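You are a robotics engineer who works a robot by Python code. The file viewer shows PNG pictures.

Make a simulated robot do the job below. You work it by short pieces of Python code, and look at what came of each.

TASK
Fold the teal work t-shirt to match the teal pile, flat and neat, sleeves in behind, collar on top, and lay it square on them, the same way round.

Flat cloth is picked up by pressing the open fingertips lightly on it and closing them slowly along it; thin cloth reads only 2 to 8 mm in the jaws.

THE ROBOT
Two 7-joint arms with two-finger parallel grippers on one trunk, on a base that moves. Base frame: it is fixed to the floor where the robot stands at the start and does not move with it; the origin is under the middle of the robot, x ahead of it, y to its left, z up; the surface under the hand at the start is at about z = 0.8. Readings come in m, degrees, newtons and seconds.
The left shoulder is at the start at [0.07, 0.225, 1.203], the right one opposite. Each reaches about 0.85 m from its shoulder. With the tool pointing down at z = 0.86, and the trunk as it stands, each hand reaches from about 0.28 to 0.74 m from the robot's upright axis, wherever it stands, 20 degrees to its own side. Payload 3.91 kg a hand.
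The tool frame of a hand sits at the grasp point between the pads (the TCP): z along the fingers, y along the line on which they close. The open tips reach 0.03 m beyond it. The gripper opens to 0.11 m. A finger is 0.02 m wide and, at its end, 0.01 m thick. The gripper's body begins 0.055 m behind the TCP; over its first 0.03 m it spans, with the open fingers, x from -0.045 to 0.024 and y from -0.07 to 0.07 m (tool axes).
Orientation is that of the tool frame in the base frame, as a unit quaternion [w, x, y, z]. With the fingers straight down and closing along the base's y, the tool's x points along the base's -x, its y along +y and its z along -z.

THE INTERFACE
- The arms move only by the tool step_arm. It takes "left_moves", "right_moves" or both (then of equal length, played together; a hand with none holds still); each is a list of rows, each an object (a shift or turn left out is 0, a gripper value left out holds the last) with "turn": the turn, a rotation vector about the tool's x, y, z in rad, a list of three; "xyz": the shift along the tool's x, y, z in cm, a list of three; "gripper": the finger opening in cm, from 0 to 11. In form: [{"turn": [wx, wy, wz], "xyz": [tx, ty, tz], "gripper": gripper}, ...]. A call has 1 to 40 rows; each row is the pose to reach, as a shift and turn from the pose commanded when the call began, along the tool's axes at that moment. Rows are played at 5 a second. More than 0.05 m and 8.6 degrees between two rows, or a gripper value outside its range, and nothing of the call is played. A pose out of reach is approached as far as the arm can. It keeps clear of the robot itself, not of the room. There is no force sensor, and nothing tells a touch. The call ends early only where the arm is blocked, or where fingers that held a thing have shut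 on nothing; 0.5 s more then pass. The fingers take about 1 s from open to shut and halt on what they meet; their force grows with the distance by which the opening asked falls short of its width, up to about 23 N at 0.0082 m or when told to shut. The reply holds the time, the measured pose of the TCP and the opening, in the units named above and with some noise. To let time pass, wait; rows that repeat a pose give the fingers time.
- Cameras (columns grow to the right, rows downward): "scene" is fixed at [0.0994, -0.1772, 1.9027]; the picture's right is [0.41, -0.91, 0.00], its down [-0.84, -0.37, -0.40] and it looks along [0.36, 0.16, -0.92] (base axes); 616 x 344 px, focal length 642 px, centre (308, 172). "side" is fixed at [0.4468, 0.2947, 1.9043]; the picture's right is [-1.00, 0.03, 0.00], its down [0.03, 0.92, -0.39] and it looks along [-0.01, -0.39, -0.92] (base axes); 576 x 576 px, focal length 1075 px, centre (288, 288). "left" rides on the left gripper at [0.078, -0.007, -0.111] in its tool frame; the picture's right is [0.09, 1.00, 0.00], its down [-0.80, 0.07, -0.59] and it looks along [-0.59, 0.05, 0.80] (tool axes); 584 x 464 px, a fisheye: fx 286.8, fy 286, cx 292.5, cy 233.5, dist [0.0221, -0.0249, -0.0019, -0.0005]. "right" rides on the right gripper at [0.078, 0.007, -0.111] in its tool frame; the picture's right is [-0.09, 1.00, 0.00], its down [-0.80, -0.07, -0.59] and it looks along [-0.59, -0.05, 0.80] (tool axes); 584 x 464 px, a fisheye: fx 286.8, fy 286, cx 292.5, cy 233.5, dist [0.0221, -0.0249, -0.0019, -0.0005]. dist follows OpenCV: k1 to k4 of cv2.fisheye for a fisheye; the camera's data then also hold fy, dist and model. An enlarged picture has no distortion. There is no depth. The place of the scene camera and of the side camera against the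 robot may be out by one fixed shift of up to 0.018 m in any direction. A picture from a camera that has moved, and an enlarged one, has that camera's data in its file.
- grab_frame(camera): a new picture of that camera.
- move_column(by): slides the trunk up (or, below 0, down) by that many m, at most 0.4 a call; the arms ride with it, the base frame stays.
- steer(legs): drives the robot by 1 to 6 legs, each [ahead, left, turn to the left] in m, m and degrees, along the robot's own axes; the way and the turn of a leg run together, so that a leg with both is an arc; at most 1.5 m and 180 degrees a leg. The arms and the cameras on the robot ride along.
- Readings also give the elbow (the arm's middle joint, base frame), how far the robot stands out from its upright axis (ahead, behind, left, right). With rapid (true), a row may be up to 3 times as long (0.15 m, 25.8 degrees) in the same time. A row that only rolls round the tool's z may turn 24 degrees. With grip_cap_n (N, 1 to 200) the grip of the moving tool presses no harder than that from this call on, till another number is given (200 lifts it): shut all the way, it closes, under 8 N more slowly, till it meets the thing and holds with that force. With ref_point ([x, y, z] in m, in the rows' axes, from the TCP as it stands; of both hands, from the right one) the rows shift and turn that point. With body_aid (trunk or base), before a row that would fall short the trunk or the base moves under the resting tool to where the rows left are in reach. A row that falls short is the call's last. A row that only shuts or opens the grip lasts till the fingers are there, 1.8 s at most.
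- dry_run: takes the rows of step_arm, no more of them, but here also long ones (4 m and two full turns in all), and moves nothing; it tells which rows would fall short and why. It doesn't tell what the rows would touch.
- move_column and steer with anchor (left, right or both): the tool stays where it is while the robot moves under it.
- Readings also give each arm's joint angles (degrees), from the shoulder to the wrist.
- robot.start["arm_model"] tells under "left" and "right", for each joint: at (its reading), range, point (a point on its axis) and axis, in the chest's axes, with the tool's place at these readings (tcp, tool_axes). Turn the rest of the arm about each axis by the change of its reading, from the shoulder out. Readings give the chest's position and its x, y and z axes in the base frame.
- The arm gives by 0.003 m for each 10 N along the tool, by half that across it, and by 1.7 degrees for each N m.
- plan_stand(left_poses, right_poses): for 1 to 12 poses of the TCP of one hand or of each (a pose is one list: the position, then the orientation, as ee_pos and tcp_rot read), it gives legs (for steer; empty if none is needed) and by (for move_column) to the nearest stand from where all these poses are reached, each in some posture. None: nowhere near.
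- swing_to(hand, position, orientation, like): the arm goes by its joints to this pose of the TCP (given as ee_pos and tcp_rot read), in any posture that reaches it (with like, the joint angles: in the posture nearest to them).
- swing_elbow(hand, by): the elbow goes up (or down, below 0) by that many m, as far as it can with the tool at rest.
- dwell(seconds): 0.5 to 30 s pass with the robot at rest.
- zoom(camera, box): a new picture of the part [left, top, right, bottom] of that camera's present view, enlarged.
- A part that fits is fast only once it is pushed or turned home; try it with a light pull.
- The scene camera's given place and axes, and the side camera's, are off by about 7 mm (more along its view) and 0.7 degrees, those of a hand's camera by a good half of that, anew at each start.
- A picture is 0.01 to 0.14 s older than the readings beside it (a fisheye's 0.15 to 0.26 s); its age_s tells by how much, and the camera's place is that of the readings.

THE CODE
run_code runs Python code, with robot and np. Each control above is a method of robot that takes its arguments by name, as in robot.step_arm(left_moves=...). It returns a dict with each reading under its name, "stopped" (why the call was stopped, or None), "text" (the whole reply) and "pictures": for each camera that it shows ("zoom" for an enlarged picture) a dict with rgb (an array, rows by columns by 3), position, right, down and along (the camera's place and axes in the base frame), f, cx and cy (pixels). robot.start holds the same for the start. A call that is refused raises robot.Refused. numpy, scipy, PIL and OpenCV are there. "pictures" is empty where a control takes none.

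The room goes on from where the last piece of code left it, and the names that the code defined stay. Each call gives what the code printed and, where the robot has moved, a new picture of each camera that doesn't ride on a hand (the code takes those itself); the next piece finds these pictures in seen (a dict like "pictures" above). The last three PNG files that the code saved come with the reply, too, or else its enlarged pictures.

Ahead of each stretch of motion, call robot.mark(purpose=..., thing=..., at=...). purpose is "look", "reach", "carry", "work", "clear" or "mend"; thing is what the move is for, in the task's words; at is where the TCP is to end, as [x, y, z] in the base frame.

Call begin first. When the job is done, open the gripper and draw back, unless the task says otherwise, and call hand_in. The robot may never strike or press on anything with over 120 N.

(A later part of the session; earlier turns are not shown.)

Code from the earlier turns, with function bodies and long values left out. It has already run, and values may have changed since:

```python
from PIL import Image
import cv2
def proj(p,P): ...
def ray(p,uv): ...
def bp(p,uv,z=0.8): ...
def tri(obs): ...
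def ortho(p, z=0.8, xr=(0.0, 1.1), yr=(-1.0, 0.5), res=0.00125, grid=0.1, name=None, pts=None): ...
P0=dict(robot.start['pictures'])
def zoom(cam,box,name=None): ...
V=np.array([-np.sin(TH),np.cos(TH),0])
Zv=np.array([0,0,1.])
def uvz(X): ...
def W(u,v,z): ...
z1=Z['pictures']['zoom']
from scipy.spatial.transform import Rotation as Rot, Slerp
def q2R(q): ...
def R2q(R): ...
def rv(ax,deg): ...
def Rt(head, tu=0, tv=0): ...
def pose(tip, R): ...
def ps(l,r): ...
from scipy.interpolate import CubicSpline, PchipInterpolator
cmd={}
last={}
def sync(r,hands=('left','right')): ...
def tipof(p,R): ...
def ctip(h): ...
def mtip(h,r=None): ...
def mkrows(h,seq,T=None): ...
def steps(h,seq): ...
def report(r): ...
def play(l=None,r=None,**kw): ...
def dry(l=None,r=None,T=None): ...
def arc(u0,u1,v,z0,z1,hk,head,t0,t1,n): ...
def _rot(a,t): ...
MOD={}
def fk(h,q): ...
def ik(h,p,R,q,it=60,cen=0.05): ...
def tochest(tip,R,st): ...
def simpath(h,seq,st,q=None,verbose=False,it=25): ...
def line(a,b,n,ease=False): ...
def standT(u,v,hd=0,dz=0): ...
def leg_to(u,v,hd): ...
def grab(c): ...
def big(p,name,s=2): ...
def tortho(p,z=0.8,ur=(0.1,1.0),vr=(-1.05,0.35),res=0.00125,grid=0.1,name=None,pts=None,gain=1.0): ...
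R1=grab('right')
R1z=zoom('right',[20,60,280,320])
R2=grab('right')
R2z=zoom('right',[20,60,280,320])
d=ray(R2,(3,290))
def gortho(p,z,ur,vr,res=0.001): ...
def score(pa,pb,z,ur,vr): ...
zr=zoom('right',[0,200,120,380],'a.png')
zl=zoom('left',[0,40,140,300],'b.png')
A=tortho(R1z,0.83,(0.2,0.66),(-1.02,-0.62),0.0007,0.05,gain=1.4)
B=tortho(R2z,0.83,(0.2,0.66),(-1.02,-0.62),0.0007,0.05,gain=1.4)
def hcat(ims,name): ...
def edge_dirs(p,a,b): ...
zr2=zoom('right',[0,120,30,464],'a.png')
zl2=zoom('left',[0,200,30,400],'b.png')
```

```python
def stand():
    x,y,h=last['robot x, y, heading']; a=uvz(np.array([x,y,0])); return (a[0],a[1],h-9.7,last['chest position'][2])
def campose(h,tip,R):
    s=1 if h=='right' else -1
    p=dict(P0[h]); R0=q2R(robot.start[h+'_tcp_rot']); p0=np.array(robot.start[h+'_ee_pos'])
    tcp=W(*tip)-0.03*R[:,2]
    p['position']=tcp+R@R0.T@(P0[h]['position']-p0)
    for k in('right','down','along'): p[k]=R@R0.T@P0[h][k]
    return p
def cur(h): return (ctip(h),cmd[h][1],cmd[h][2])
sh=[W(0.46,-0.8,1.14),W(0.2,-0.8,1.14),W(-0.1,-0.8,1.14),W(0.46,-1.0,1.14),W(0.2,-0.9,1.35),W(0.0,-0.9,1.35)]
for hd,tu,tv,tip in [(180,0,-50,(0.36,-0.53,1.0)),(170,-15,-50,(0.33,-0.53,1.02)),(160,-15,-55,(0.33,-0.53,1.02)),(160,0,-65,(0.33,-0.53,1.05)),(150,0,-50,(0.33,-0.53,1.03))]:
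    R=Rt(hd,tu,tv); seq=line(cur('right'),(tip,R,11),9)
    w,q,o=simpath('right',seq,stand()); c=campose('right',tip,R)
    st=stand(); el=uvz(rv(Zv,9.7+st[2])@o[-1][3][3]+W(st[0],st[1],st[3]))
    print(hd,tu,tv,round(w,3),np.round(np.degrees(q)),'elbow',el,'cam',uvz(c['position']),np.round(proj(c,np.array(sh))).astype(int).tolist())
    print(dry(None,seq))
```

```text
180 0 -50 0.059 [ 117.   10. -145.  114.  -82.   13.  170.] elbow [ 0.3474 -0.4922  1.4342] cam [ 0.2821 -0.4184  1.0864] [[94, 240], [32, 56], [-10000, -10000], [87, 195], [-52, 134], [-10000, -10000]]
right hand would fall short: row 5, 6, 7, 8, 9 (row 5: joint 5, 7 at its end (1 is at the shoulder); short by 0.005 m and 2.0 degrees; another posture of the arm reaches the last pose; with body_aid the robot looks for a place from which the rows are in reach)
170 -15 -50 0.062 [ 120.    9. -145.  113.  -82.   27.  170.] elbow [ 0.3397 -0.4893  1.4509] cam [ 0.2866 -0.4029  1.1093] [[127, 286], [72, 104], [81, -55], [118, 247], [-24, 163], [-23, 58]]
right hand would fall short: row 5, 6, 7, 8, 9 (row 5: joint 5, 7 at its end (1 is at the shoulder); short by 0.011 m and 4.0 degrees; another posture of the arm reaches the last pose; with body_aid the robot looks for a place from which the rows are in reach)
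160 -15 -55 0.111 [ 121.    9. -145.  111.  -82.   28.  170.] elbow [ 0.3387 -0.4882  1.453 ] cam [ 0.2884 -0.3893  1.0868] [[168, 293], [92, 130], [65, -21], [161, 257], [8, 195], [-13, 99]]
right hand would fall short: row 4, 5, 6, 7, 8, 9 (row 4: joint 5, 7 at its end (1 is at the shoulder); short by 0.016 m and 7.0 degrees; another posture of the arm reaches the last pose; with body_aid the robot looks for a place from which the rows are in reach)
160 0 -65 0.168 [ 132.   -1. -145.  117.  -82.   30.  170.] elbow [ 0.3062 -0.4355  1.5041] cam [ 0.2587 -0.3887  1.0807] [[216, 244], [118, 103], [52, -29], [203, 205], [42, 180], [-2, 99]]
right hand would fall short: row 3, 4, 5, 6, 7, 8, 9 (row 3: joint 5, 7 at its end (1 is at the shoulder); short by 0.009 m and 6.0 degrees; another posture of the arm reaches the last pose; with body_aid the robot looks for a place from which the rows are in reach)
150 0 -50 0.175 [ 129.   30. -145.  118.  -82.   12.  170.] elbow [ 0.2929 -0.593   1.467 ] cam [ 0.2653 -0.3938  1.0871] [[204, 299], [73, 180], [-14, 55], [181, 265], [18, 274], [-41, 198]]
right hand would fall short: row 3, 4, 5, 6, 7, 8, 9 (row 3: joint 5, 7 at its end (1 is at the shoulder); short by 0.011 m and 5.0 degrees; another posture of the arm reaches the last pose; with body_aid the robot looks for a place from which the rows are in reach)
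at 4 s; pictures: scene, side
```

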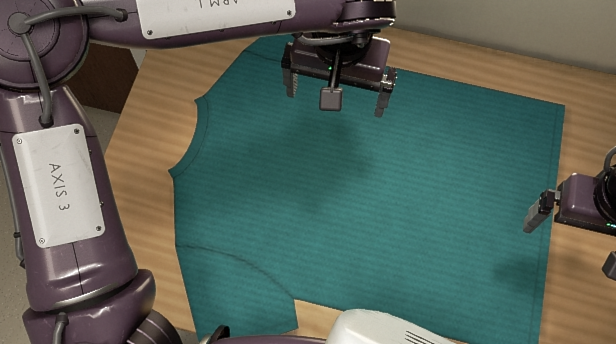

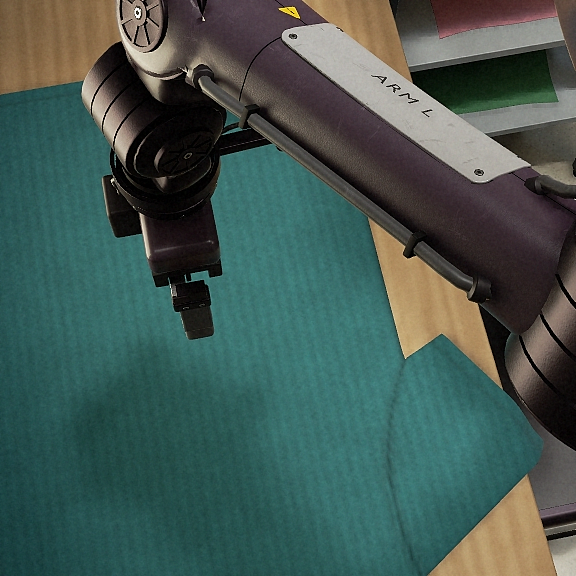

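```python
sh=np.array([W(0.46,-0.8,1.14),W(0.2,-0.8,1.14),W(0.0,-0.8,1.14),W(0.46,-1.0,1.14),W(0.3,-0.85,1.32),W(0.1,-0.85,1.32),W(0.3,-1.0,1.0)])
def vis(c):
    uv=proj(c,sh); rr=np.hypot(uv[:,0]-292,uv[:,1]-233)
    ok=(rr<320)&(uv[:,0]>0)&(uv[:,1]>0)&((uv[:,1]<270)|(uv[:,0]<70))
    return ok,uv
res=[]
for h,tips,hds in (('right',[(0.36,-0.5,1.03),(0.36,-0.55,1.05),(0.33,-0.52,0.98)],(180,195,210)),('left',[(0.38,-0.08,1.05),(0.36,-0.06,1.0)],(180,160,140,120))):
  for tip in tips:
    for hd in hds:
      for tu in (0,-15,-30):
        for tv in (-25,-35,-45,-55):
            R=Rt(hd,tu,tv); ok,uv=vis(campose(h,tip,R))
            if ok.sum()<5: continue
            w,q,o=simpath(h,line(cur(h),(tip,R,11),3),stand(),it=30)
            if w<0.003: res.append((-ok.sum(),np.degrees(Rot.from_matrix(cmd[h][1].T@R).magnitude()),h,tip,hd,tu,tv,ok.astype(int).tolist(),np.round(np.degrees(q)).tolist()))
res.sort(key=lambda a:a[:2])
for a in res[:10]: print(a)
for a in [a for a in res if a[2]=='right'][:6]: print(a)
```

```text
(np.int64(-7), np.float64(51.37964026696365), 'left', (0.38, -0.08, 1.05), 160, -15, -45, [1, 1, 1, 1, 1, 1, 1], [98.0, 71.0, -108.0, 114.0, -56.0, 40.0, 121.0])
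(np.int64(-7), np.float64(51.37964026696365), 'left', (0.36, -0.06, 1.0), 160, -15, -45, [1, 1, 1, 1, 1, 1, 1], [91.0, 73.0, -111.0, 113.0, -54.0, 37.0, 114.0])
(np.int64(-7), np.float64(57.52095864153467), 'left', (0.38, -0.08, 1.05), 160, -30, -45, [1, 1, 1, 1, 1, 1, 1], [99.0, 59.0, -113.0, 101.0, -63.0, 55.0, 118.0])
(np.int64(-7), np.float64(57.52095864153467), 'left', (0.36, -0.06, 1.0), 160, -30, -45, [1, 1, 1, 1, 1, 1, 1], [92.0, 61.0, -115.0, 100.0, -62.0, 51.0, 111.0])
(np.int64(-7), np.float64(58.37860289749141), 'left', (0.38, -0.08, 1.05), 160, 0, -55, [1, 1, 1, 1, 1, 1, 1], [90.0, 85.0, -107.0, 123.0, -40.0, 34.0, 116.0])
(np.int64(-7), np.float64(58.37860289749141), 'left', (0.36, -0.06, 1.0), 160, 0, -55, [1, 1, 1, 1, 1, 1, 1], [84.0, 86.0, -110.0, 120.0, -37.0, 33.0, 107.0])
(np.int64(-7), np.float64(59.62405801467735), 'left', (0.38, -0.08, 1.05), 140, 0, -45, [1, 1, 1, 1, 1, 1, 1], [98.0, 82.0, -109.0, 126.0, -48.0, 27.0, 100.0])
(np.int64(-7), np.float64(59.62405801467735), 'left', (0.36, -0.06, 1.0), 140, 0, -45, [1, 1, 1, 1, 1, 1, 1], [91.0, 85.0, -112.0, 124.0, -45.0, 24.0, 91.0])
(np.int64(-7), np.float64(60.26250281133762), 'left', (0.38, -0.08, 1.05), 160, -15, -55, [1, 1, 1, 1, 1, 1, 1], [91.0, 74.0, -107.0, 112.0, -49.0, 46.0, 118.0])
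(np.int64(-7), np.float64(60.26250281133762), 'left', (0.36, -0.06, 1.0), 160, -15, -55, [1, 1, 1, 1, 1, 1, 1], [85.0, 76.0, -110.0, 110.0, -47.0, 45.0, 110.0])
at 4 s; pictures: none, as the robot has not moved
```

```python
def path(h,keys,n,ease=(True,True),ts=None):
    # smooth path from the commanded pose through keys [(tip,R,grip)], n rows
    K=[cur(h)]+list(keys); P=np.array([k[0] for k in K],float); Rs=Rot.from_matrix([k[1] for k in K])
    if ts is None:
        d=[max(np.linalg.norm(P[i+1]-P[i]),0.3*(Rs[i].inv()*Rs[i+1]).magnitude(),1e-3) for i in range(len(K)-1)]
        ts=np.r_[0,np.cumsum(d)]/sum(d)
    x=(np.arange(n)+0.5)/n; w=np.ones(n); r=min(0.3,2.5/n)
    if ease[0]: w=np.minimum(w,0.15+x/r)
    if ease[1]: w=np.minimum(w,0.1+(1-x)/r)
    s=np.clip(np.cumsum(w)/w.sum(),0,1)
    f=PchipInterpolator(ts,P) if len(K)>2 else (lambda t:P[0]+(P[1]-P[0])*t)
    sl=Slerp(ts,Rs); G=[K[0][2]]
    for k in K[1:]: G.append(G[-1] if k[2] is None else k[2])
    same=all(k[2] is None for k in keys)
    return [(np.array(f(t)),sl(min(t,ts[-1])).as_matrix(),None if same else float(np.interp(t,ts,G))) for t in s]
l=path('left',[((0.38,-0.08,1.05),Rt(165,-15,-42),None)],9)
r=path('right',[((0.35,-0.49,0.99),Rt(222),None)],9)
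print(steps('left',l),steps('right',r),dry(l,r))
robot.mark(purpose='look',thing='wall shelf over the teal pile, on the way to the near sleeve',at=pose(l[-1][0],l[-1][1])[:3])
res=play(l,r)
L3=grab('left'); R3=grab('right'); big(L3,'a.png'); big(R3,'c.png')
L3z=zoom('left',[0,40,300,340],'b.png')
```

```text
(np.float64(0.022415405852127267), np.float64(6.627631038546465)) (np.float64(0.01904901694853955), np.float64(5.9238119049059765)) every row is in reach
t 7.3 stopped None base [0.0473, -0.226, 9.9] chest z 1.3129
  left tip [ 0.3784 -0.0795  1.052 ] err mm [-1.6  0.5  2. ] grip 0.1101 q [111.9, 69.9, -122.6, 116.9, -52.5, 40.2, 129.2] elbow [0.1926 0.2664 1.347 ]
  right tip [ 0.3486 -0.4893  0.9921] err mm [-1.4  0.7  2.1] grip 0.1101 q [122.8, 64.3, -133.2, 133.7, -71.1, 0.9, 112.5] elbow [ 0.2071 -0.7232  1.379 ]
at 7 s; pictures: scene, side, a.png, c.png, b.png
```

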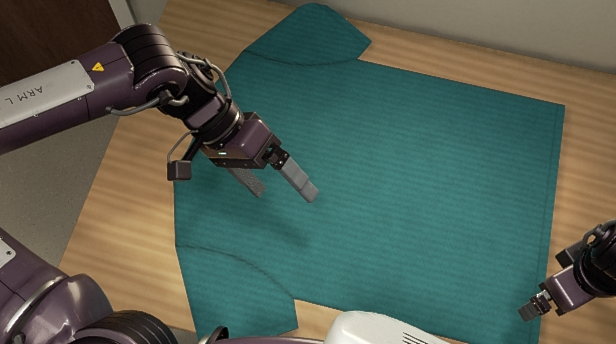

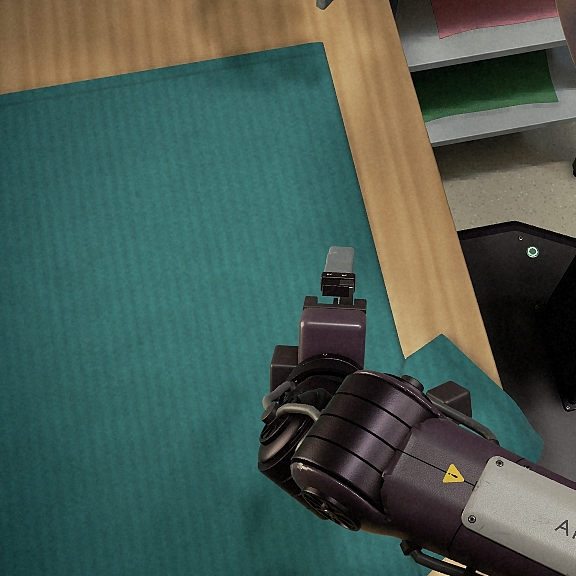

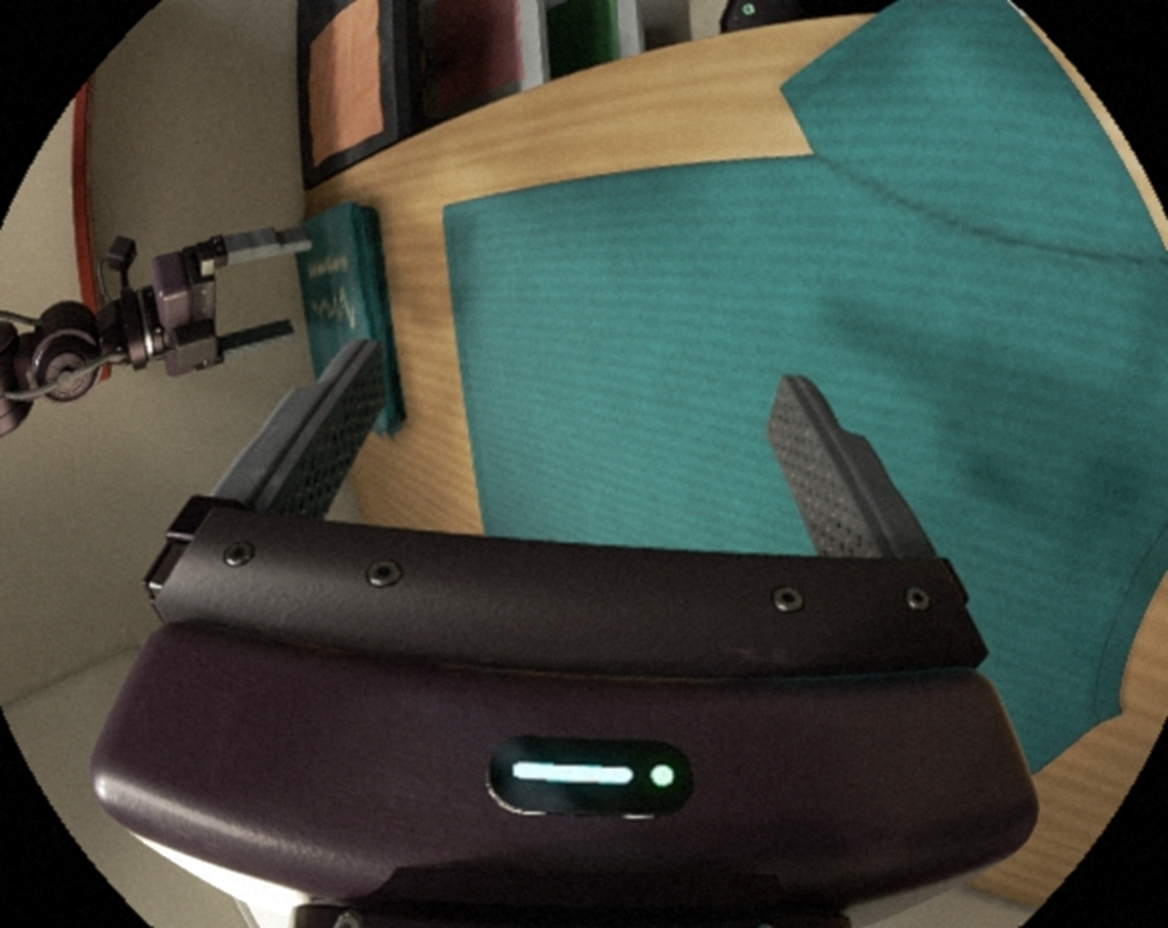

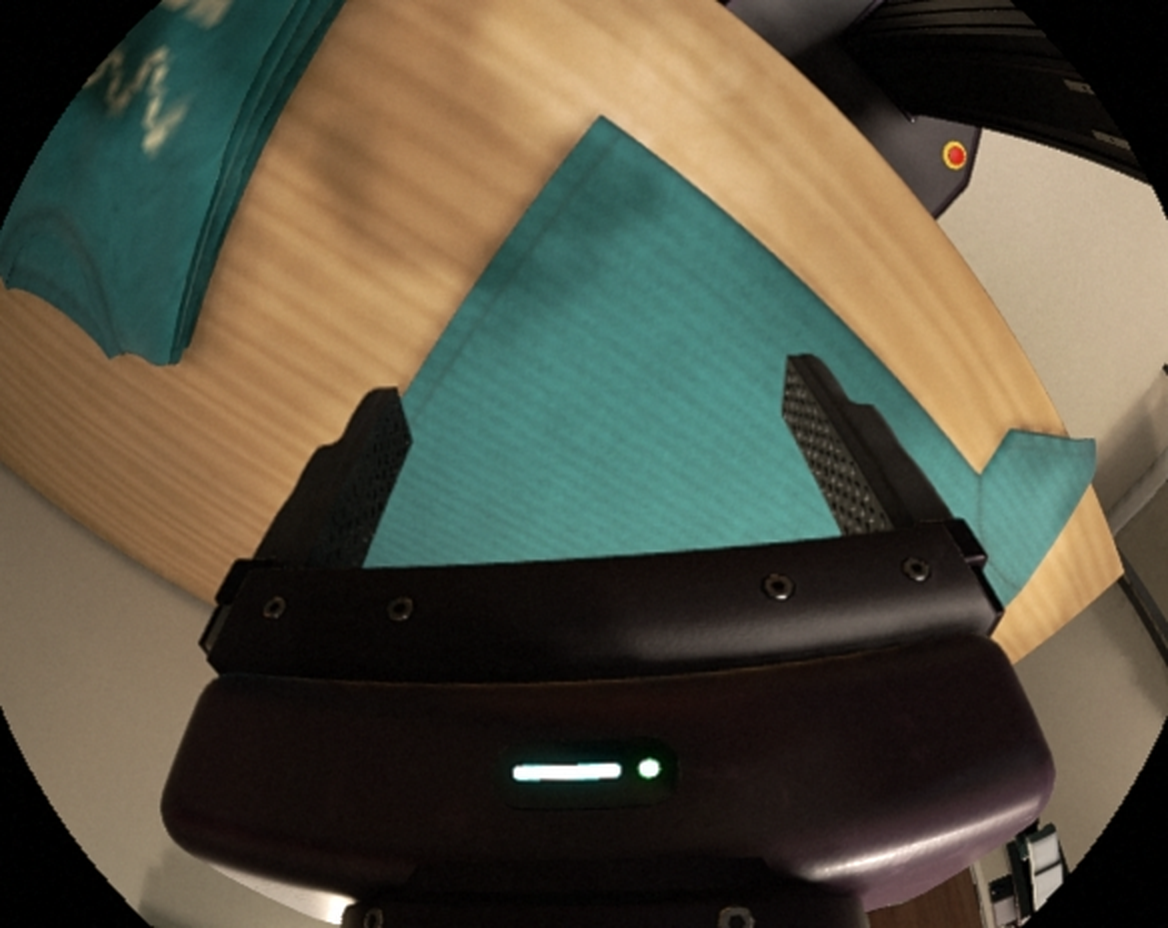

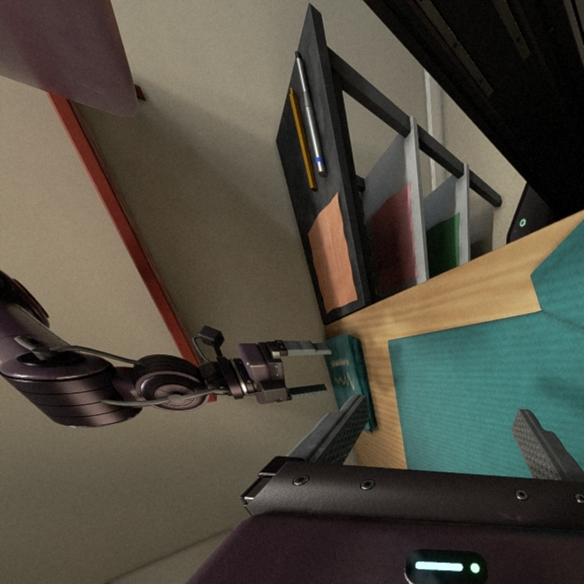

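```python
L3y=zoom('left',[20,130,110,220],'a.png')
X,e=tri([(zr,(135,127)),(L3,(54.5,189))]); print('shelf corner',uvz(X),e)
# front bottom edge along u : intersect the two view planes
def plane(p,a,b):
    n=np.cross(ray(p,a),ray(p,b)); n/=np.linalg.norm(n); return uvz(n),n@p['position']
n1,d1=plane(zr,(0,45),(135,127)); n2,d2=plane(L3z,(66,99),(196,362))
for u in (0.3,0.45):
    print(u,np.linalg.solve([n1[1:],n2[1:]],[d1-n1[0]*u,d2-n2[0]*u]))
print(uvz(L3['position']),n2)
print('hemN',tri([(R3,(300.8,57.5)),(R1,(226.3,40.3)),(R2,(242.5,42.8)),(L3,(221.5,103.5))]))
print([uvz(bp(p,q)) for p,q in [(R3,(300.8,57.5)),(R1,(226.3,40.3)),(R2,(242.5,42.8)),(L3,(221.5,103.5))]])
print('sleeve',uvz(bp(L3,(390,44.5))),uvz(bp(L3,(406.8,77))), uvz(tri([(L3,(390,44.5)),(R2,(482.3,23.5)),(P0['right'],(403.3,16.3))])[0]))
for q in [(143,100),(137,85)]:
    d=ray(L3z,q); t=(-0.9-L3z['position']@V)/(d@V); print(uvz(L3z['position']+t*d))
print('wall corner',uvz(tri([(zr,(262,300)),(zl,(0,578))])[0]))
n1,d1=plane(zr,(262,300),(85,583)); n2,d2=plane(zl,(150,505),(0,578))
print(np.linalg.solve([n1[:2],n2[:2]],[d1-n1[2]*1.0,d2-n2[2]*1.0]))
```

```text
shelf corner [ 0.3902 -0.6397  1.1866] [0.0024139400720880485, 0.002413940072087935]
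0.3 [-0.6454  1.1852]
0.45 [-0.6456  1.1864]
[0.3351 0.0319 1.1623] [-0.0078  0.0342  0.9994]
hemN (array([ 0.3734, -0.4705,  0.8036]), [0.0015446887304582549, 0.0022349525663502845, 0.003165613336685983, 0.003842785573178571])
[array([ 0.2875, -0.5257,  0.8   ]), array([ 0.2905, -0.5285,  0.8   ]), array([ 0.2918, -0.5273,  0.8   ]), array([ 0.2844, -0.532 ,  0.8   ])]
sleeve [ 0.2373 -0.131   0.8   ] [ 0.2838 -0.1106  0.8   ] [ 0.2412 -0.131   0.8007]
[-0.2236 -0.9     1.0789]
[-0.2442 -0.9     1.0787]
wall corner [ 0.7785 -0.8566  1.1319]
[ 0.8586 -0.9634]
at 7 s; pictures: a.png
```

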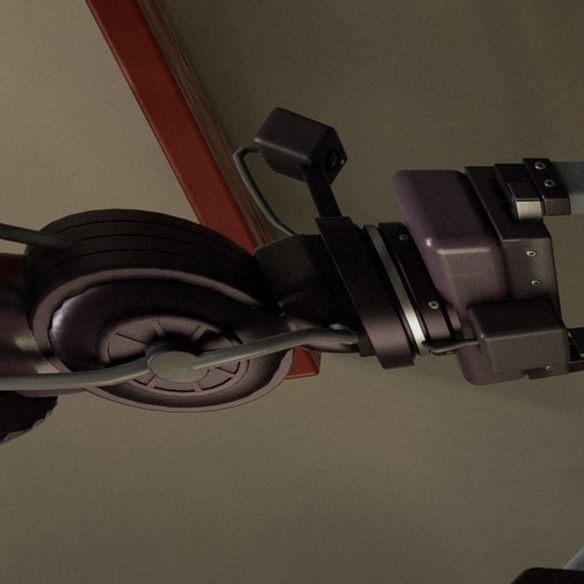

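```python
SH=[np.array([-0.6,-1.05,1.183]),np.array([0.395,-0.635,1.21])]
def boxd(P,B): return np.linalg.norm(np.maximum(0,np.maximum(B[0]-P,P-B[1])),axis=-1)
def armpts(h,q,st):
    P,R,pts,axs=fk(h,q); Rz=rv(Zv,st[2]); c=np.array([st[0],st[1],st[3]])+Rz@np.array([0.004,0,0])
    f=lambda a:a@Rz.T+c
    s=np.linspace(0,1,8)[:,None]; out=[]; rad=[]
    out+=list(pts[1]+(pts[3]-pts[1])*s); rad+=[0.075]*8
    out+=list(pts[3]+(pts[5]-pts[3])*s); rad+=list(np.linspace(0.075,0.055,8))
    out+=list(pts[5]+(P-0.09*R[:,2]-pts[5])*s); rad+=[0.055]*8
    for a,r_ in [((0,0.05,-0.07),0.025),((0,-0.05,-0.07),0.025),((-0.03,0.03,-0.08),0.025),((-0.03,-0.03,-0.08),0.025),((0.08,0,-0.115),0.025),((0,0,0.02),0.012),((0,0,-0.02),0.02)]:
        out.append(P+R@np.array(a)); rad.append(r_)
    return f(np.array(out)),np.array(rad),f(pts[3][None])[0]
def clear(h,q,st):
    P,rad,el=armpts(h,q,st); return float((boxd(P,SH)-rad).min()),el
print('now',clear('right',np.radians(last['right_joint angles']),stand()))
def family(h,tip,R,st,n=60,seed=0):
    rng=np.random.default_rng(seed); m=MOD[h]; p,Rc=tochest(tip,R,st); out=[]
    for i in range(n):
        q=m['lim'][:,0]+rng.random(7)*(m['lim'][:,1]-m['lim'][:,0])
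        q,e,a,pts=ik(h,p,Rc,q,it=40,cen=0.0)
        if e<0.002 and a<1: out.append(q)
    return out
for vb in (-0.12,-0.07,-0.02):
    st=(0.02,vb,0,1.313)
    r=[((0.35,-0.49+vb+0.23,0.99),Rt(222),None),((0.33,-0.45,0.93),Rt(250),None),((0.31,-0.51,0.84),Rt(270),None),((0.31,-0.51,0.8),Rt(270),None)]+arc(0.33,0.49,-0.51,0.8,0.82,0.9,270,0,-10,4)+[((0.55,-0.51,0.82),Rt(270,0),None)]
    w,q,o=simpath('right',r,st)
    print(vb,'up',round(w,3),[round(clear('right',a[2],st)[0],3) for a in o],clear('right',o[3][2],st)[1],np.round(np.degrees(o[3][2])))
    F=family('right',(0.31,-0.51,0.8),Rt(270),st)
    F.sort(key=lambda q:clear('right',q,st)[1][2])
    for q in F[::max(1,len(F)//7)]: print('    ',np.round(np.degrees(q)),np.round(clear('right',q,st)[1],2),round(clear('right',q,st)[0],3))
```

```text
now (0.027229557347851888, array([ 0.2072, -0.7182,  1.3802]))
-0.12 up 0.0 [0.055, 0.004, -0.033, -0.037, -0.03, -0.017, -0.001, 0.017, 0.021] [ 0.1409 -0.6393  1.2877] [  73.   82. -120.  110.  -46.  -16.   22.]
     [ -16.    0.   18.  108.   63.  -96. -170.] [ 0.02 -0.35  1.02] 0.15
     [ -14.  -14.   42.  112.  -22.  -93. -112.] [ 0.03 -0.28  1.02] 0.15
     [-19.  73. -15. 108. -62. -26.  11.] [ 0.08 -0.63  1.22] -0.065
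     [ 74. -20. 121. 108.  60. -24.  94.] [ 0.36 -0.26  1.23] 0.15
     [  77.   82. -125.  110.  -45.  -16.   22.] [ 0.14 -0.64  1.29] -0.036
     [  95.   79. -145.  110.  -42.  -14.   24.] [ 0.16 -0.64  1.3 ] -0.032
     [ 92.  -4. 141. 111.  40. -14.  81.] [ 0.39 -0.34  1.31] 0.132
-0.07 up 0.0 [0.077, 0.023, -0.001, -0.003, 0.002, 0.012, 0.03, 0.055, 0.06] [ 0.122  -0.5925  1.2942] [  74.   86. -120.  105.  -45.  -11.   14.]
     [ -11.   -1.   30.  104.   51.  -95. -170.] [ 0.05 -0.3   1.02] 0.15
     [ -10.    8.   21.   98.   82. -101.  169.] [ 0.06 -0.34  1.02] 0.15
     [ 51. -18.  93.  99.  80. -39. 101.] [ 0.32 -0.22  1.13] 0.15
     [-27.  77.  -8. 103. -58. -19.   5.] [ 0.07 -0.59  1.24] -0.017
     [  93.   85. -141.  105.  -44.  -11.   15.] [ 0.13 -0.59  1.3 ] -0.002
     [  97.   85. -145.  105.  -43.  -10.   16.] [ 0.13 -0.59  1.3 ] -0.002
     [-64. 103.  10. 106. -36.  -7.  21.] [ 0.16 -0.59  1.33] 0.007
     [-64. 128. -10. 107. -10.  -1.  38.] [ 0.26 -0.53  1.38] 0.046
-0.02 up 0.0 [0.104, 0.053, 0.034, 0.032, 0.036, 0.044, 0.064, 0.092, 0.097] [ 0.1115 -0.5436  1.2975] [  76.   88. -121.   98.  -45.   -6.    7.]
     [  -2.   -6.   56.  100.  -23.  -95. -124.] [ 0.09 -0.23  1.01] 0.15
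     [  -4.   10.   29.   91.   82. -101.  160.] [ 0.09 -0.3   1.02] 0.15
     [ 64.  -5. 108.  93.  72. -27.  92.] [ 0.36 -0.24  1.18] 0.15
     [-31.  83.  -8.  97. -52. -10.   2.] [ 0.09 -0.54  1.27] 0.029
     [  99.   88. -145.   98.  -44.   -5.    8.] [ 0.12 -0.54  1.3 ] 0.032
     [ 91.  13. 137.  98.  43.  -5.  71.] [ 0.38 -0.33  1.3 ] 0.135
     [ 97.  21. 144.  99.  33.  -1.  64.] [ 0.37 -0.36  1.33] 0.122
     [-64. 128. -16. 101.  -5.   5.  36.] [ 0.26 -0.48  1.38] 0.074
at 7 s; pictures: none, as the robot has not moved
```

```python
def ride(h,st2):
    # where the hand is after riding to stand st2
    st=stand(); Rz=rv(Zv,st2[2]-st[2]); p=ctip(h)-np.array([st[0],st[1],st[3]])
    return (Rz@p+np.array([st2[0],st2[1],st2[3]]),Rz@cmd[h][1],None)
for st in [(0.02,0.0,0),(0.0,0.0,0),(0.02,-0.02,10),(0.04,0.0,10)]:
  for hl in (180,165):
    s4=st+(1.313,)
    l=[((0.26,0.05,0.93),Rt(hl-5,0,-10),None),((0.21,0,0.84),Rt(hl),None),((0.21,0,0.8),Rt(hl),None)]+arc(0.21,0.59,0,0.8,0.82,0.9,hl,0,0,8)+[((0.62,0,0.85),Rt(hl),None)]
    r=[((0.33,-0.42,0.92),Rt(250),None),((0.31,-0.51,0.84),Rt(270),None),((0.31,-0.51,0.8),Rt(270),None)]+arc(0.33,0.49,-0.51,0.8,0.82,0.9,270,0,0,8)+[((0.55,-0.51,0.82),Rt(270,5),None)]
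    w,q,o=simpath('right',[ride('right',s4)]+r,s4); wl,ql,ol=simpath('left',[ride('left',s4)]+l,s4)
    print(st,hl,dry(l,r,standT(*st)),'| clr',min(round(clear('right',a[2],s4)[0],3) for a in o),round(w,3),round(wl,3),np.round(np.degrees(ol[3][2])))
```

```text
(0.02, 0.0, 0) 180 left hand would fall short: row 1, 2, 3, 4, 5, 6, 7, 8 (row 1: joint 5, 7 at its end (1 is at the shoulder); short by 0.018 m and 3.0 degrees; another posture of the arm reaches the last pose; with body_aid the robot looks for a place from which the rows are in reach) | clr 0.046 0.0 0.081 [ 33.  20. -88. 108. -82. -56. 170.]
(0.02, 0.0, 0) 165 left hand would fall short: row 2, 4, 5, 6, 7 (row 2: joint 5, 7 at its end (1 is at the shoulder); short by 0.078 m and 8.0 degrees; another posture of the arm reaches the last pose; with body_aid the robot looks for a place from which the rows are in reach) | clr 0.046 0.0 0.045 [  47.   14. -102.  108.  -82.  -46.  170.]
(0.0, 0.0, 0) 180 left hand would fall short: row 1, 2, 3, 4, 5, 6, 7, 8, 12 (row 1: joint 5, 7 at its end (1 is at the shoulder); short by 0.01 m and 2.0 degrees; another posture of the arm reaches the last pose; with body_aid the robot looks for a place from which the rows are in reach) | clr 0.047 0.0 0.073 [ 37.  19. -89. 106. -82. -52. 170.]
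(0.0, 0.0, 0) 165 left hand would fall short: row 2, 4, 5, 6, 12 (row 2: joint 5, 7 at its end (1 is at the shoulder); short by 0.048 m and 5.0 degrees; another posture of the arm reaches the last pose; with body_aid the robot looks for a place from which the rows are in reach) | clr 0.047 0.0 0.034 [  53.   13. -104.  107.  -79.  -41.  170.]
(0.02, -0.02, 10) 180 left hand would fall short: row 2, 3, 4, 5, 6, 7, 11, 12 (row 2: joint 5, 7 at its end (1 is at the shoulder); short by 0.107 m and 10.0 degrees; no clear posture reaches the last pose from here; it does with the base 0.1 m ahead and 0.0 to the left; it does with the tool turned by [0.0, -15.0, 0.0] degrees about the base axes; with body_aid the robot looks for a place from which the rows are in reach) | clr 0.043 0.0 0.062 [ 43.  14. -98. 106. -82. -48. 170.]
(0.02, -0.02, 10) 165 left hand would fall short: row 2, 4, 5, 6, 11, 12 (row 2: joint 5, 7 at its end (1 is at the shoulder); short by 0.01 m and 1.0 degrees; no clear posture reaches the last pose from here; it does with the base 0.1 m ahead and 0.0 to the left; it does with the tool turned by [-4.0, -14.0, 0.0] degrees about the base axes; with body_aid the robot looks for a place from which the rows are in reach) | clr 0.043 0.0 0.037 [  55.    8. -109.  107.  -77.  -39.  166.]
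(0.04, 0.0, 10) 180 left hand would fall short: row 1, 2, 3, 4, 5, 6, 7, 8, 11, 12 (row 1: joint 5, 7 at its end (1 is at the shoulder); short by 0.017 m and 3.0 degrees; no clear posture reaches the last pose from here; it does with the base 0.1 m ahead and 0.0 to the left; it does with the tool turned by [0.0, -15.0, 0.0] degrees about the base axes; with body_aid the robot looks for a place from which the rows are in reach) | clr 0.058 0.0 0.075 [ 39.  12. -97. 105. -82. -52. 170.]
(0.04, 0.0, 10) 165 left hand would fall short: row 2, 4, 5, 6, 11, 12 (row 2: joint 5, 7 at its end (1 is at the shoulder); short by 0.058 m and 6.0 degrees; no clear posture reaches the last pose from here; it does with the base 0.1 m ahead and 0.0 to the left; it does with the tool turned by [-4.0, -14.0, 0.0] degrees about the base axes; with body_aid the robot looks for a place from which the rows are in reach) | clr 0.058 0.0 0.062 [  53.    3. -110.  105.  -80.  -41.  170.]
at 7 s; pictures: scene, side
```

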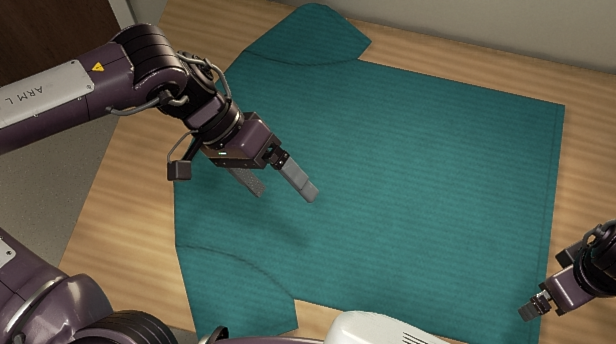

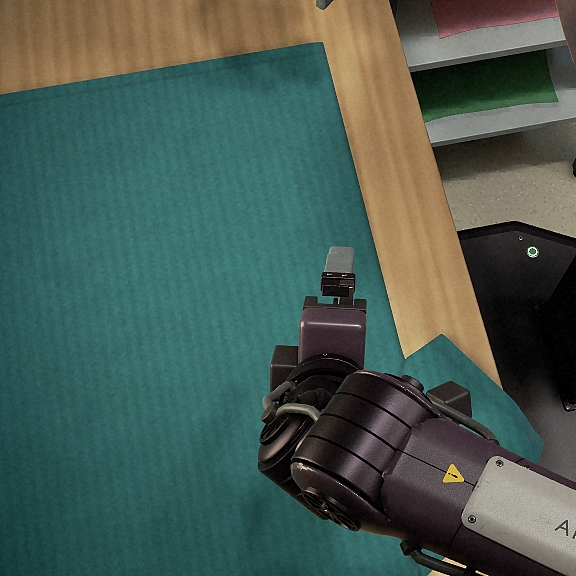

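```python
for st in [(0.03,0.0,0),(0.05,0.0,0),(0.04,-0.01,-5)]:
  for t1 in (0,10):
    s4=st+(1.313,); hl=0
    l=[((0.33,0.10,1.0),Rt(110,0,-25),None),((0.27,0.05,0.93),Rt(50,0,-10),None),((0.21,0,0.84),Rt(hl),None),((0.21,0,0.8),Rt(hl),None)]+arc(0.21,0.59,0,0.8,0.82,0.9,hl,0,t1,8)+[((0.62,0,0.85),Rt(hl,t1),None)]
    r=[((0.34,-0.35,0.96),Rt(235),None),((0.33,-0.42,0.92),Rt(250),None),((0.31,-0.51,0.84),Rt(270),None),((0.31,-0.51,0.8),Rt(270),None)]+arc(0.33,0.49,-0.51,0.8,0.82,0.9,270,0,0,8)+[((0.55,-0.51,0.82),Rt(270,5),None)]
    w,q,o=simpath('right',[ride('right',s4)]+r,s4); wl,ql,ol=simpath('left',[ride('left',s4)]+l,s4)
    print(st,t1,dry(l,r,standT(*st)),'| clr',min(round(clear('right',a[2],s4)[0],3) for a in o),round(w,3),round(wl,3),np.round(np.degrees(ol[4][2])))
```

```text
(0.03, 0.0, 0) 0 every row is in reach | clr 0.046 0.0 0.0 [  70.    0. -125.  112.  -64.  -30.   21.]
(0.03, 0.0, 0) 10 every row is in reach | clr 0.046 0.0 0.0 [  70.    0. -125.  112.  -64.  -30.   21.]
(0.05, 0.0, 0) 0 left hand would fall short: row 3 (row 3: the arm would meet the robot's body; short by 0.008 m and 3.0 degrees; another posture of the arm reaches the last pose; with body_aid the robot looks for a place from which the rows are in reach) | clr 0.046 0.0 0.0 [  65.    1. -122.  112.  -69.  -35.   21.]
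(0.05, 0.0, 0) 10 left hand would fall short: row 3, 5 (row 3: the arm would meet the robot's body; short by 0.008 m and 3.0 degrees; another posture of the arm reaches the last pose; with body_aid the robot looks for a place from which the rows are in reach) | clr 0.046 0.0 0.0 [  65.    1. -122.  112.  -69.  -35.   21.]
(0.04, -0.01, -5) 0 left hand would fall short: row 1, 2 (row 1: joint 4 at its end (1 is at the shoulder); short by 0.011 m and 6.0 degrees; another posture of the arm reaches the last pose; with body_aid the robot looks for a place from which the rows are in reach) | clr 0.035 0.0 0.011 [  64.    9. -121.  115.  -69.  -38.   22.]
(0.04, -0.01, -5) 10 left hand would fall short: row 1, 2 (row 1: joint 4 at its end (1 is at the shoulder); short by 0.011 m and 6.0 degrees; another posture of the arm reaches the last pose; with body_aid the robot looks for a place from which the rows are in reach) | clr 0.035 0.0 0.011 [  64.    9. -121.  115.  -69.  -38.   22.]
at 7 s; pictures: scene, side
```

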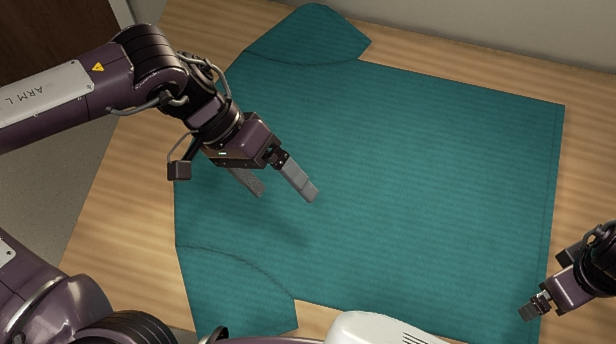

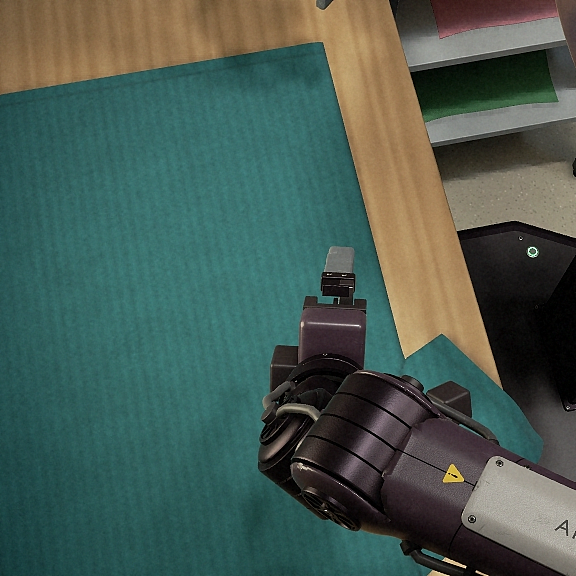

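```python
def clr():
    st=stand(); c,el=clear('right',np.radians(last['right_joint angles']),st); print('  shelf clearance right %.3f'%c,'stand',np.round(st,3))
robot.mark(purpose='reach',thing='teal work t-shirt: near sleeve (left hand) and near hem corner (right hand)',at=[float(a) for a in W(0.21,0.0,0.83)])
r=robot.steer(legs=[leg_to(0.028,0.002,0)]); sync(r); report(r); clr()
l=path('left',[((0.32,0.10,0.99),Rt(105,-5,-22),9.0),((0.26,0.04,0.92),Rt(45,0,-6),7.0),((0.216,0.003,0.86),Rt(0),5.5)],24)
r=path('right',[((0.33,-0.42,0.93),Rt(250),8.0),((0.31,-0.51,0.86),Rt(270),5.5)],24)
print(steps('left',l),steps('right',r),dry(l,r))
```

```text
t 9.6 stopped None base [0.033, 0.0037, 9.7] chest z 1.3129
  left tip [0.3999 0.1544 1.0509] err mm [0. 0. 0.] grip 0.1101 q [111.8, 69.9, -122.7, 116.7, -52.5, 40.3, 128.9] elbow [0.2151 0.4989 1.347 ]
  right tip [ 0.3687 -0.2561  0.9922] err mm [0. 0. 0.] grip 0.1101 q [122.8, 64.2, -133.2, 133.7, -71.1, 0.9, 112.5] elbow [ 0.2255 -0.491   1.379 ]
  shelf clearance right 0.149 stand [ 0.033 -0.002  0.     1.313]
(np.float64(0.014728216162963409), np.float64(7.7975789327524385)) (np.float64(0.013770372485072582), np.float64(2.308612915904372)) every row is in reach
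at 10 s; pictures: scene, side
```

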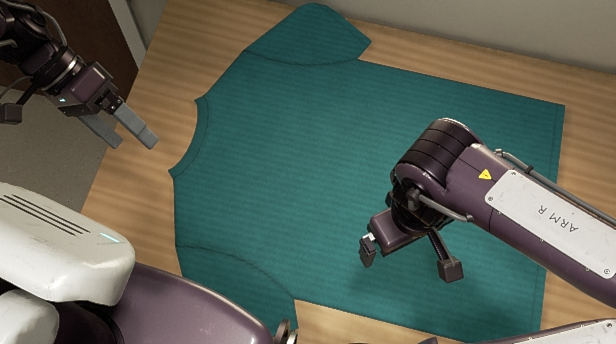

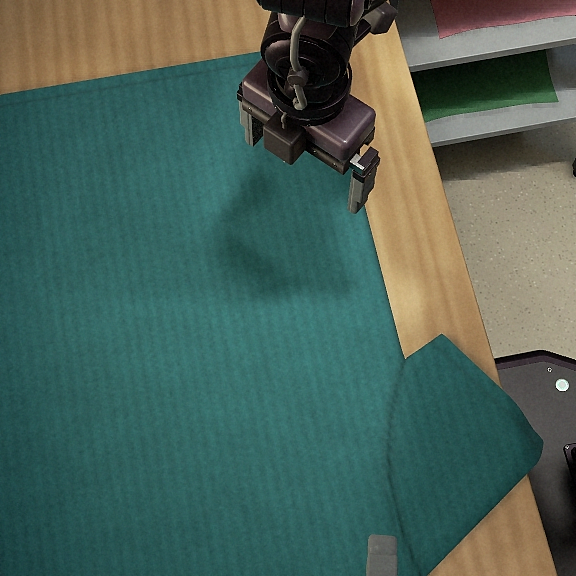

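```python
res=play(l,r); clr()
L4=grab('left'); R4=grab('right'); big(L4,'a.png'); big(R4,'b.png')
hcat([tortho(L4,0.802,(0.1,0.4),(-0.17,0.17),0.0006,0.02),tortho(R4,0.802,(0.18,0.48),(-0.62,-0.3),0.0006,0.02)],'c.png')
```

```text
t 15.6 stopped None base [0.0329, 0.0037, 9.7] chest z 1.312
  left tip [0.2162 0.002  0.8595] err mm [ 0.2 -1.  -0.5] grip 0.0561 q [91.9, -7.9, -127.9, 123.5, -55.7, -18.4, 35.1] elbow [0.3946 0.1659 1.31  ]
  right tip [ 0.3106 -0.5106  0.8593] err mm [ 0.6 -0.6 -0.7] grip 0.0549 q [92.9, 100.3, -123.6, 104.0, -60.0, -7.6, 1.6] elbow [ 0.0614 -0.5249  1.299 ]
  shelf clearance right 0.049 stand [ 0.033 -0.002  0.     1.312]
at 16 s; pictures: scene, side, a.png, b.png, c.png
```

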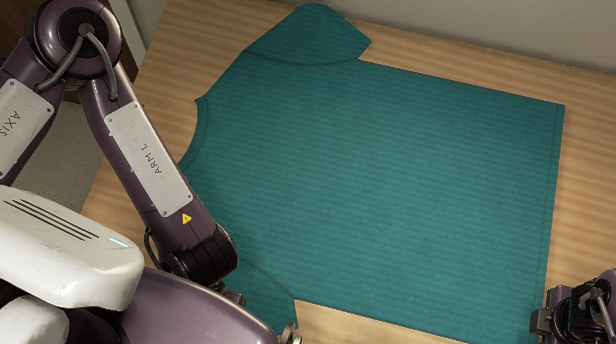

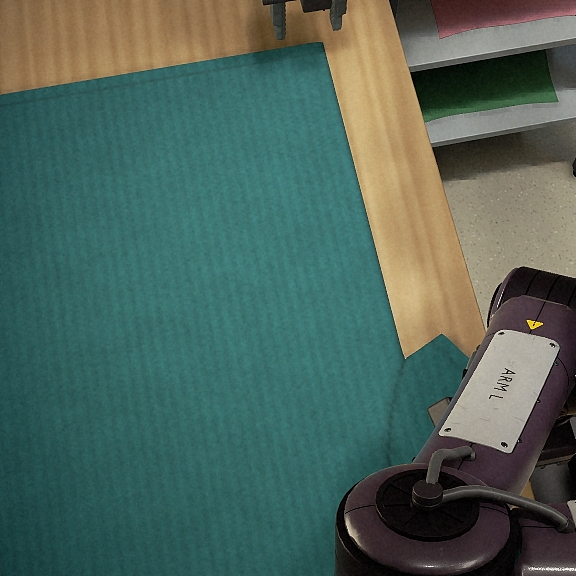

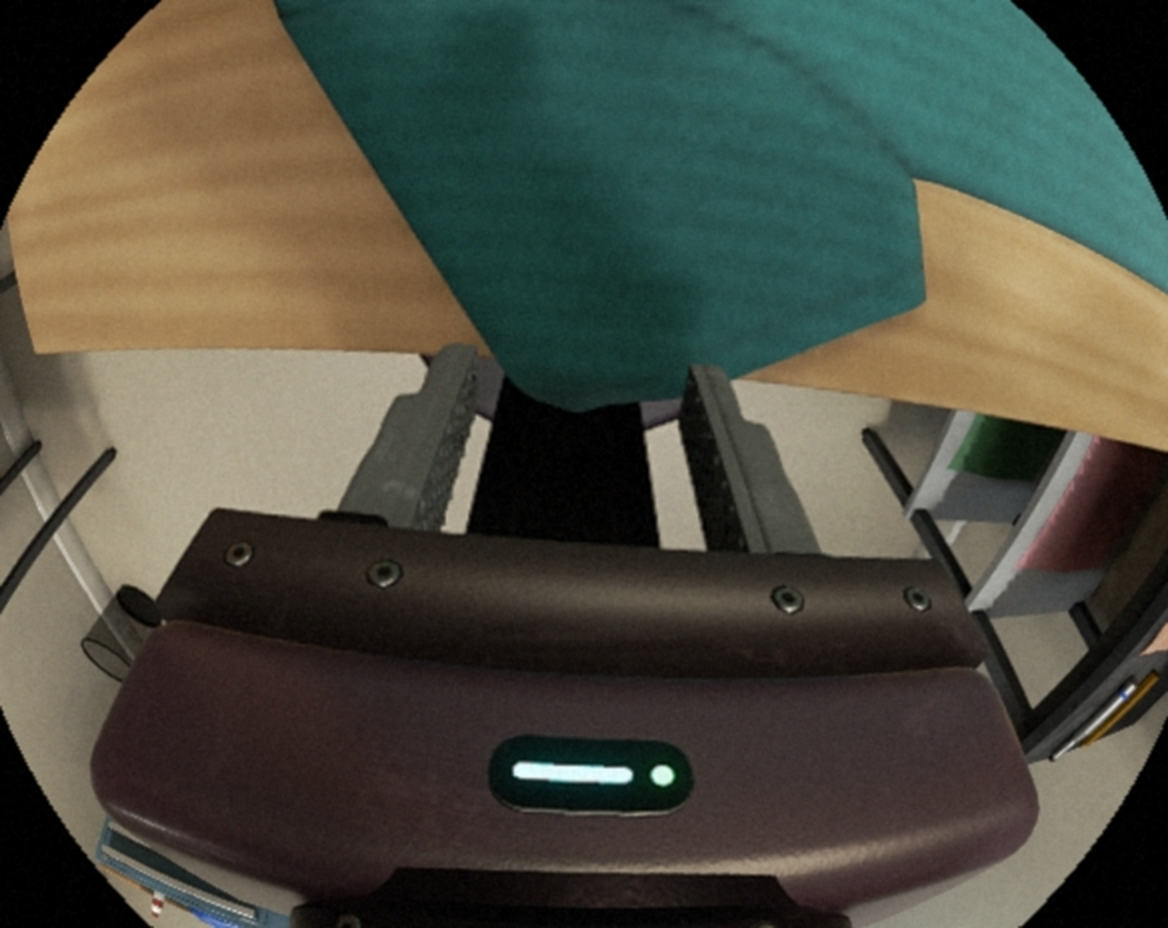

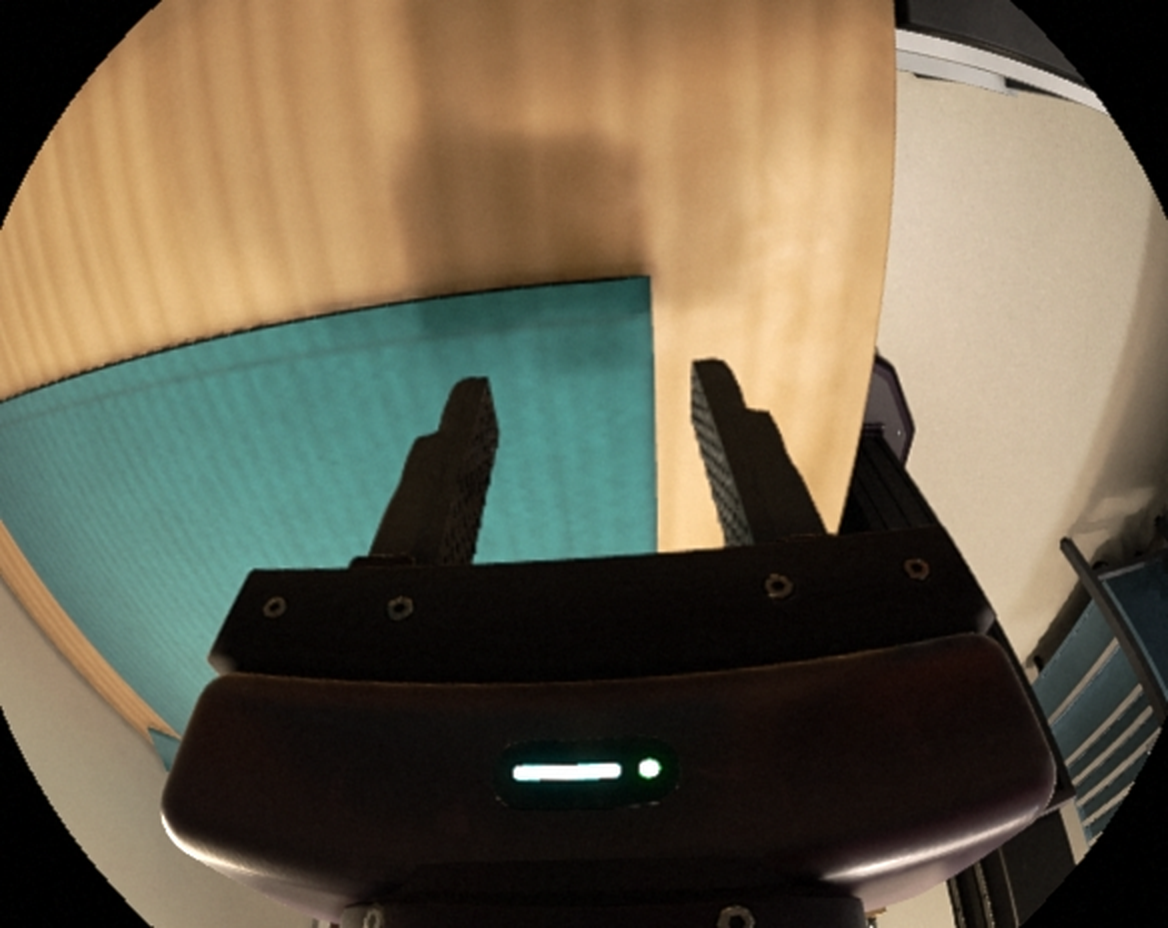

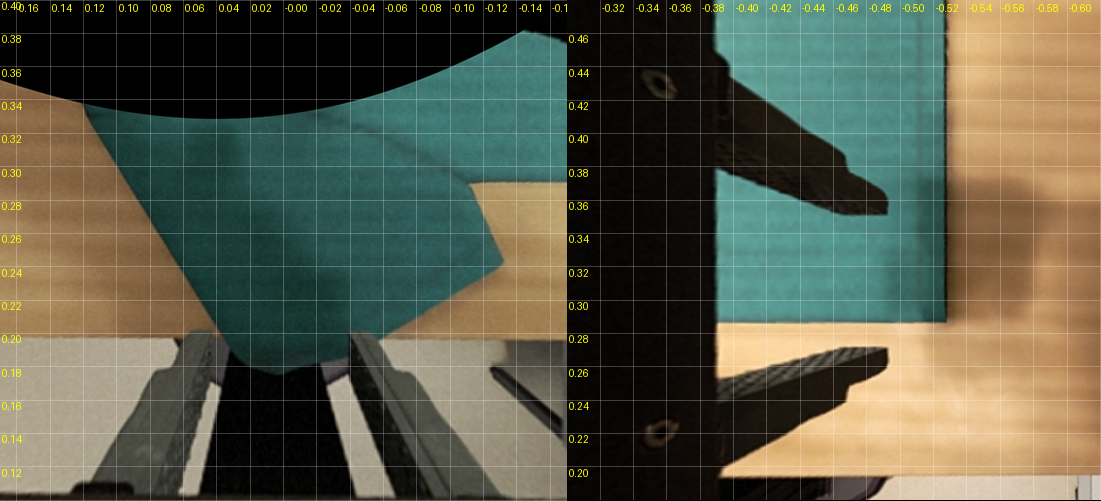

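```python
l=path('left',[((0.210,0.0,0.812),Rt(0),5.0),((0.210,0.0,0.7985),Rt(0),5.0)],8,ts=[0,0.6,1])
r=path('right',[((0.307,-0.513,0.812),Rt(270),5.0),((0.307,-0.513,0.7985),Rt(270),5.0)],8,ts=[0,0.6,1])
print(dry(l,r))
res=play(l,r); clr()
def hands(tag=None,s=1):
    a=grab('left'); b=grab('right')
    hcat([Image.fromarray(x['rgb']).resize((int(584*s),int(464*s)),Image.LANCZOS) for x in (a,b)],'h.png'); return a,b
L5,R5=hands(s=1.3)
```

```text
every row is in reach
t 17.4 stopped None base [0.0329, 0.0037, 9.7] chest z 1.3144
  left tip [ 0.2095 -0.0011  0.8021] err mm [-0.5 -1.1  3.6] grip 0.0492 q [76.7, -4.7, -130.3, 113.3, -57.9, -27.4, 25.1] elbow [0.3863 0.1825 1.233 ]
  right tip [ 0.3075 -0.5136  0.8019] err mm [ 0.5 -0.6  3.4] grip 0.0501 q [87.0, 91.5, -132.4, 96.9, -44.4, -4.8, 3.2] elbow [ 0.1037 -0.527   1.301 ]
  shelf clearance right 0.044 stand [ 0.033 -0.002  0.     1.314]
at 18 s; pictures: scene, side, h.png
```

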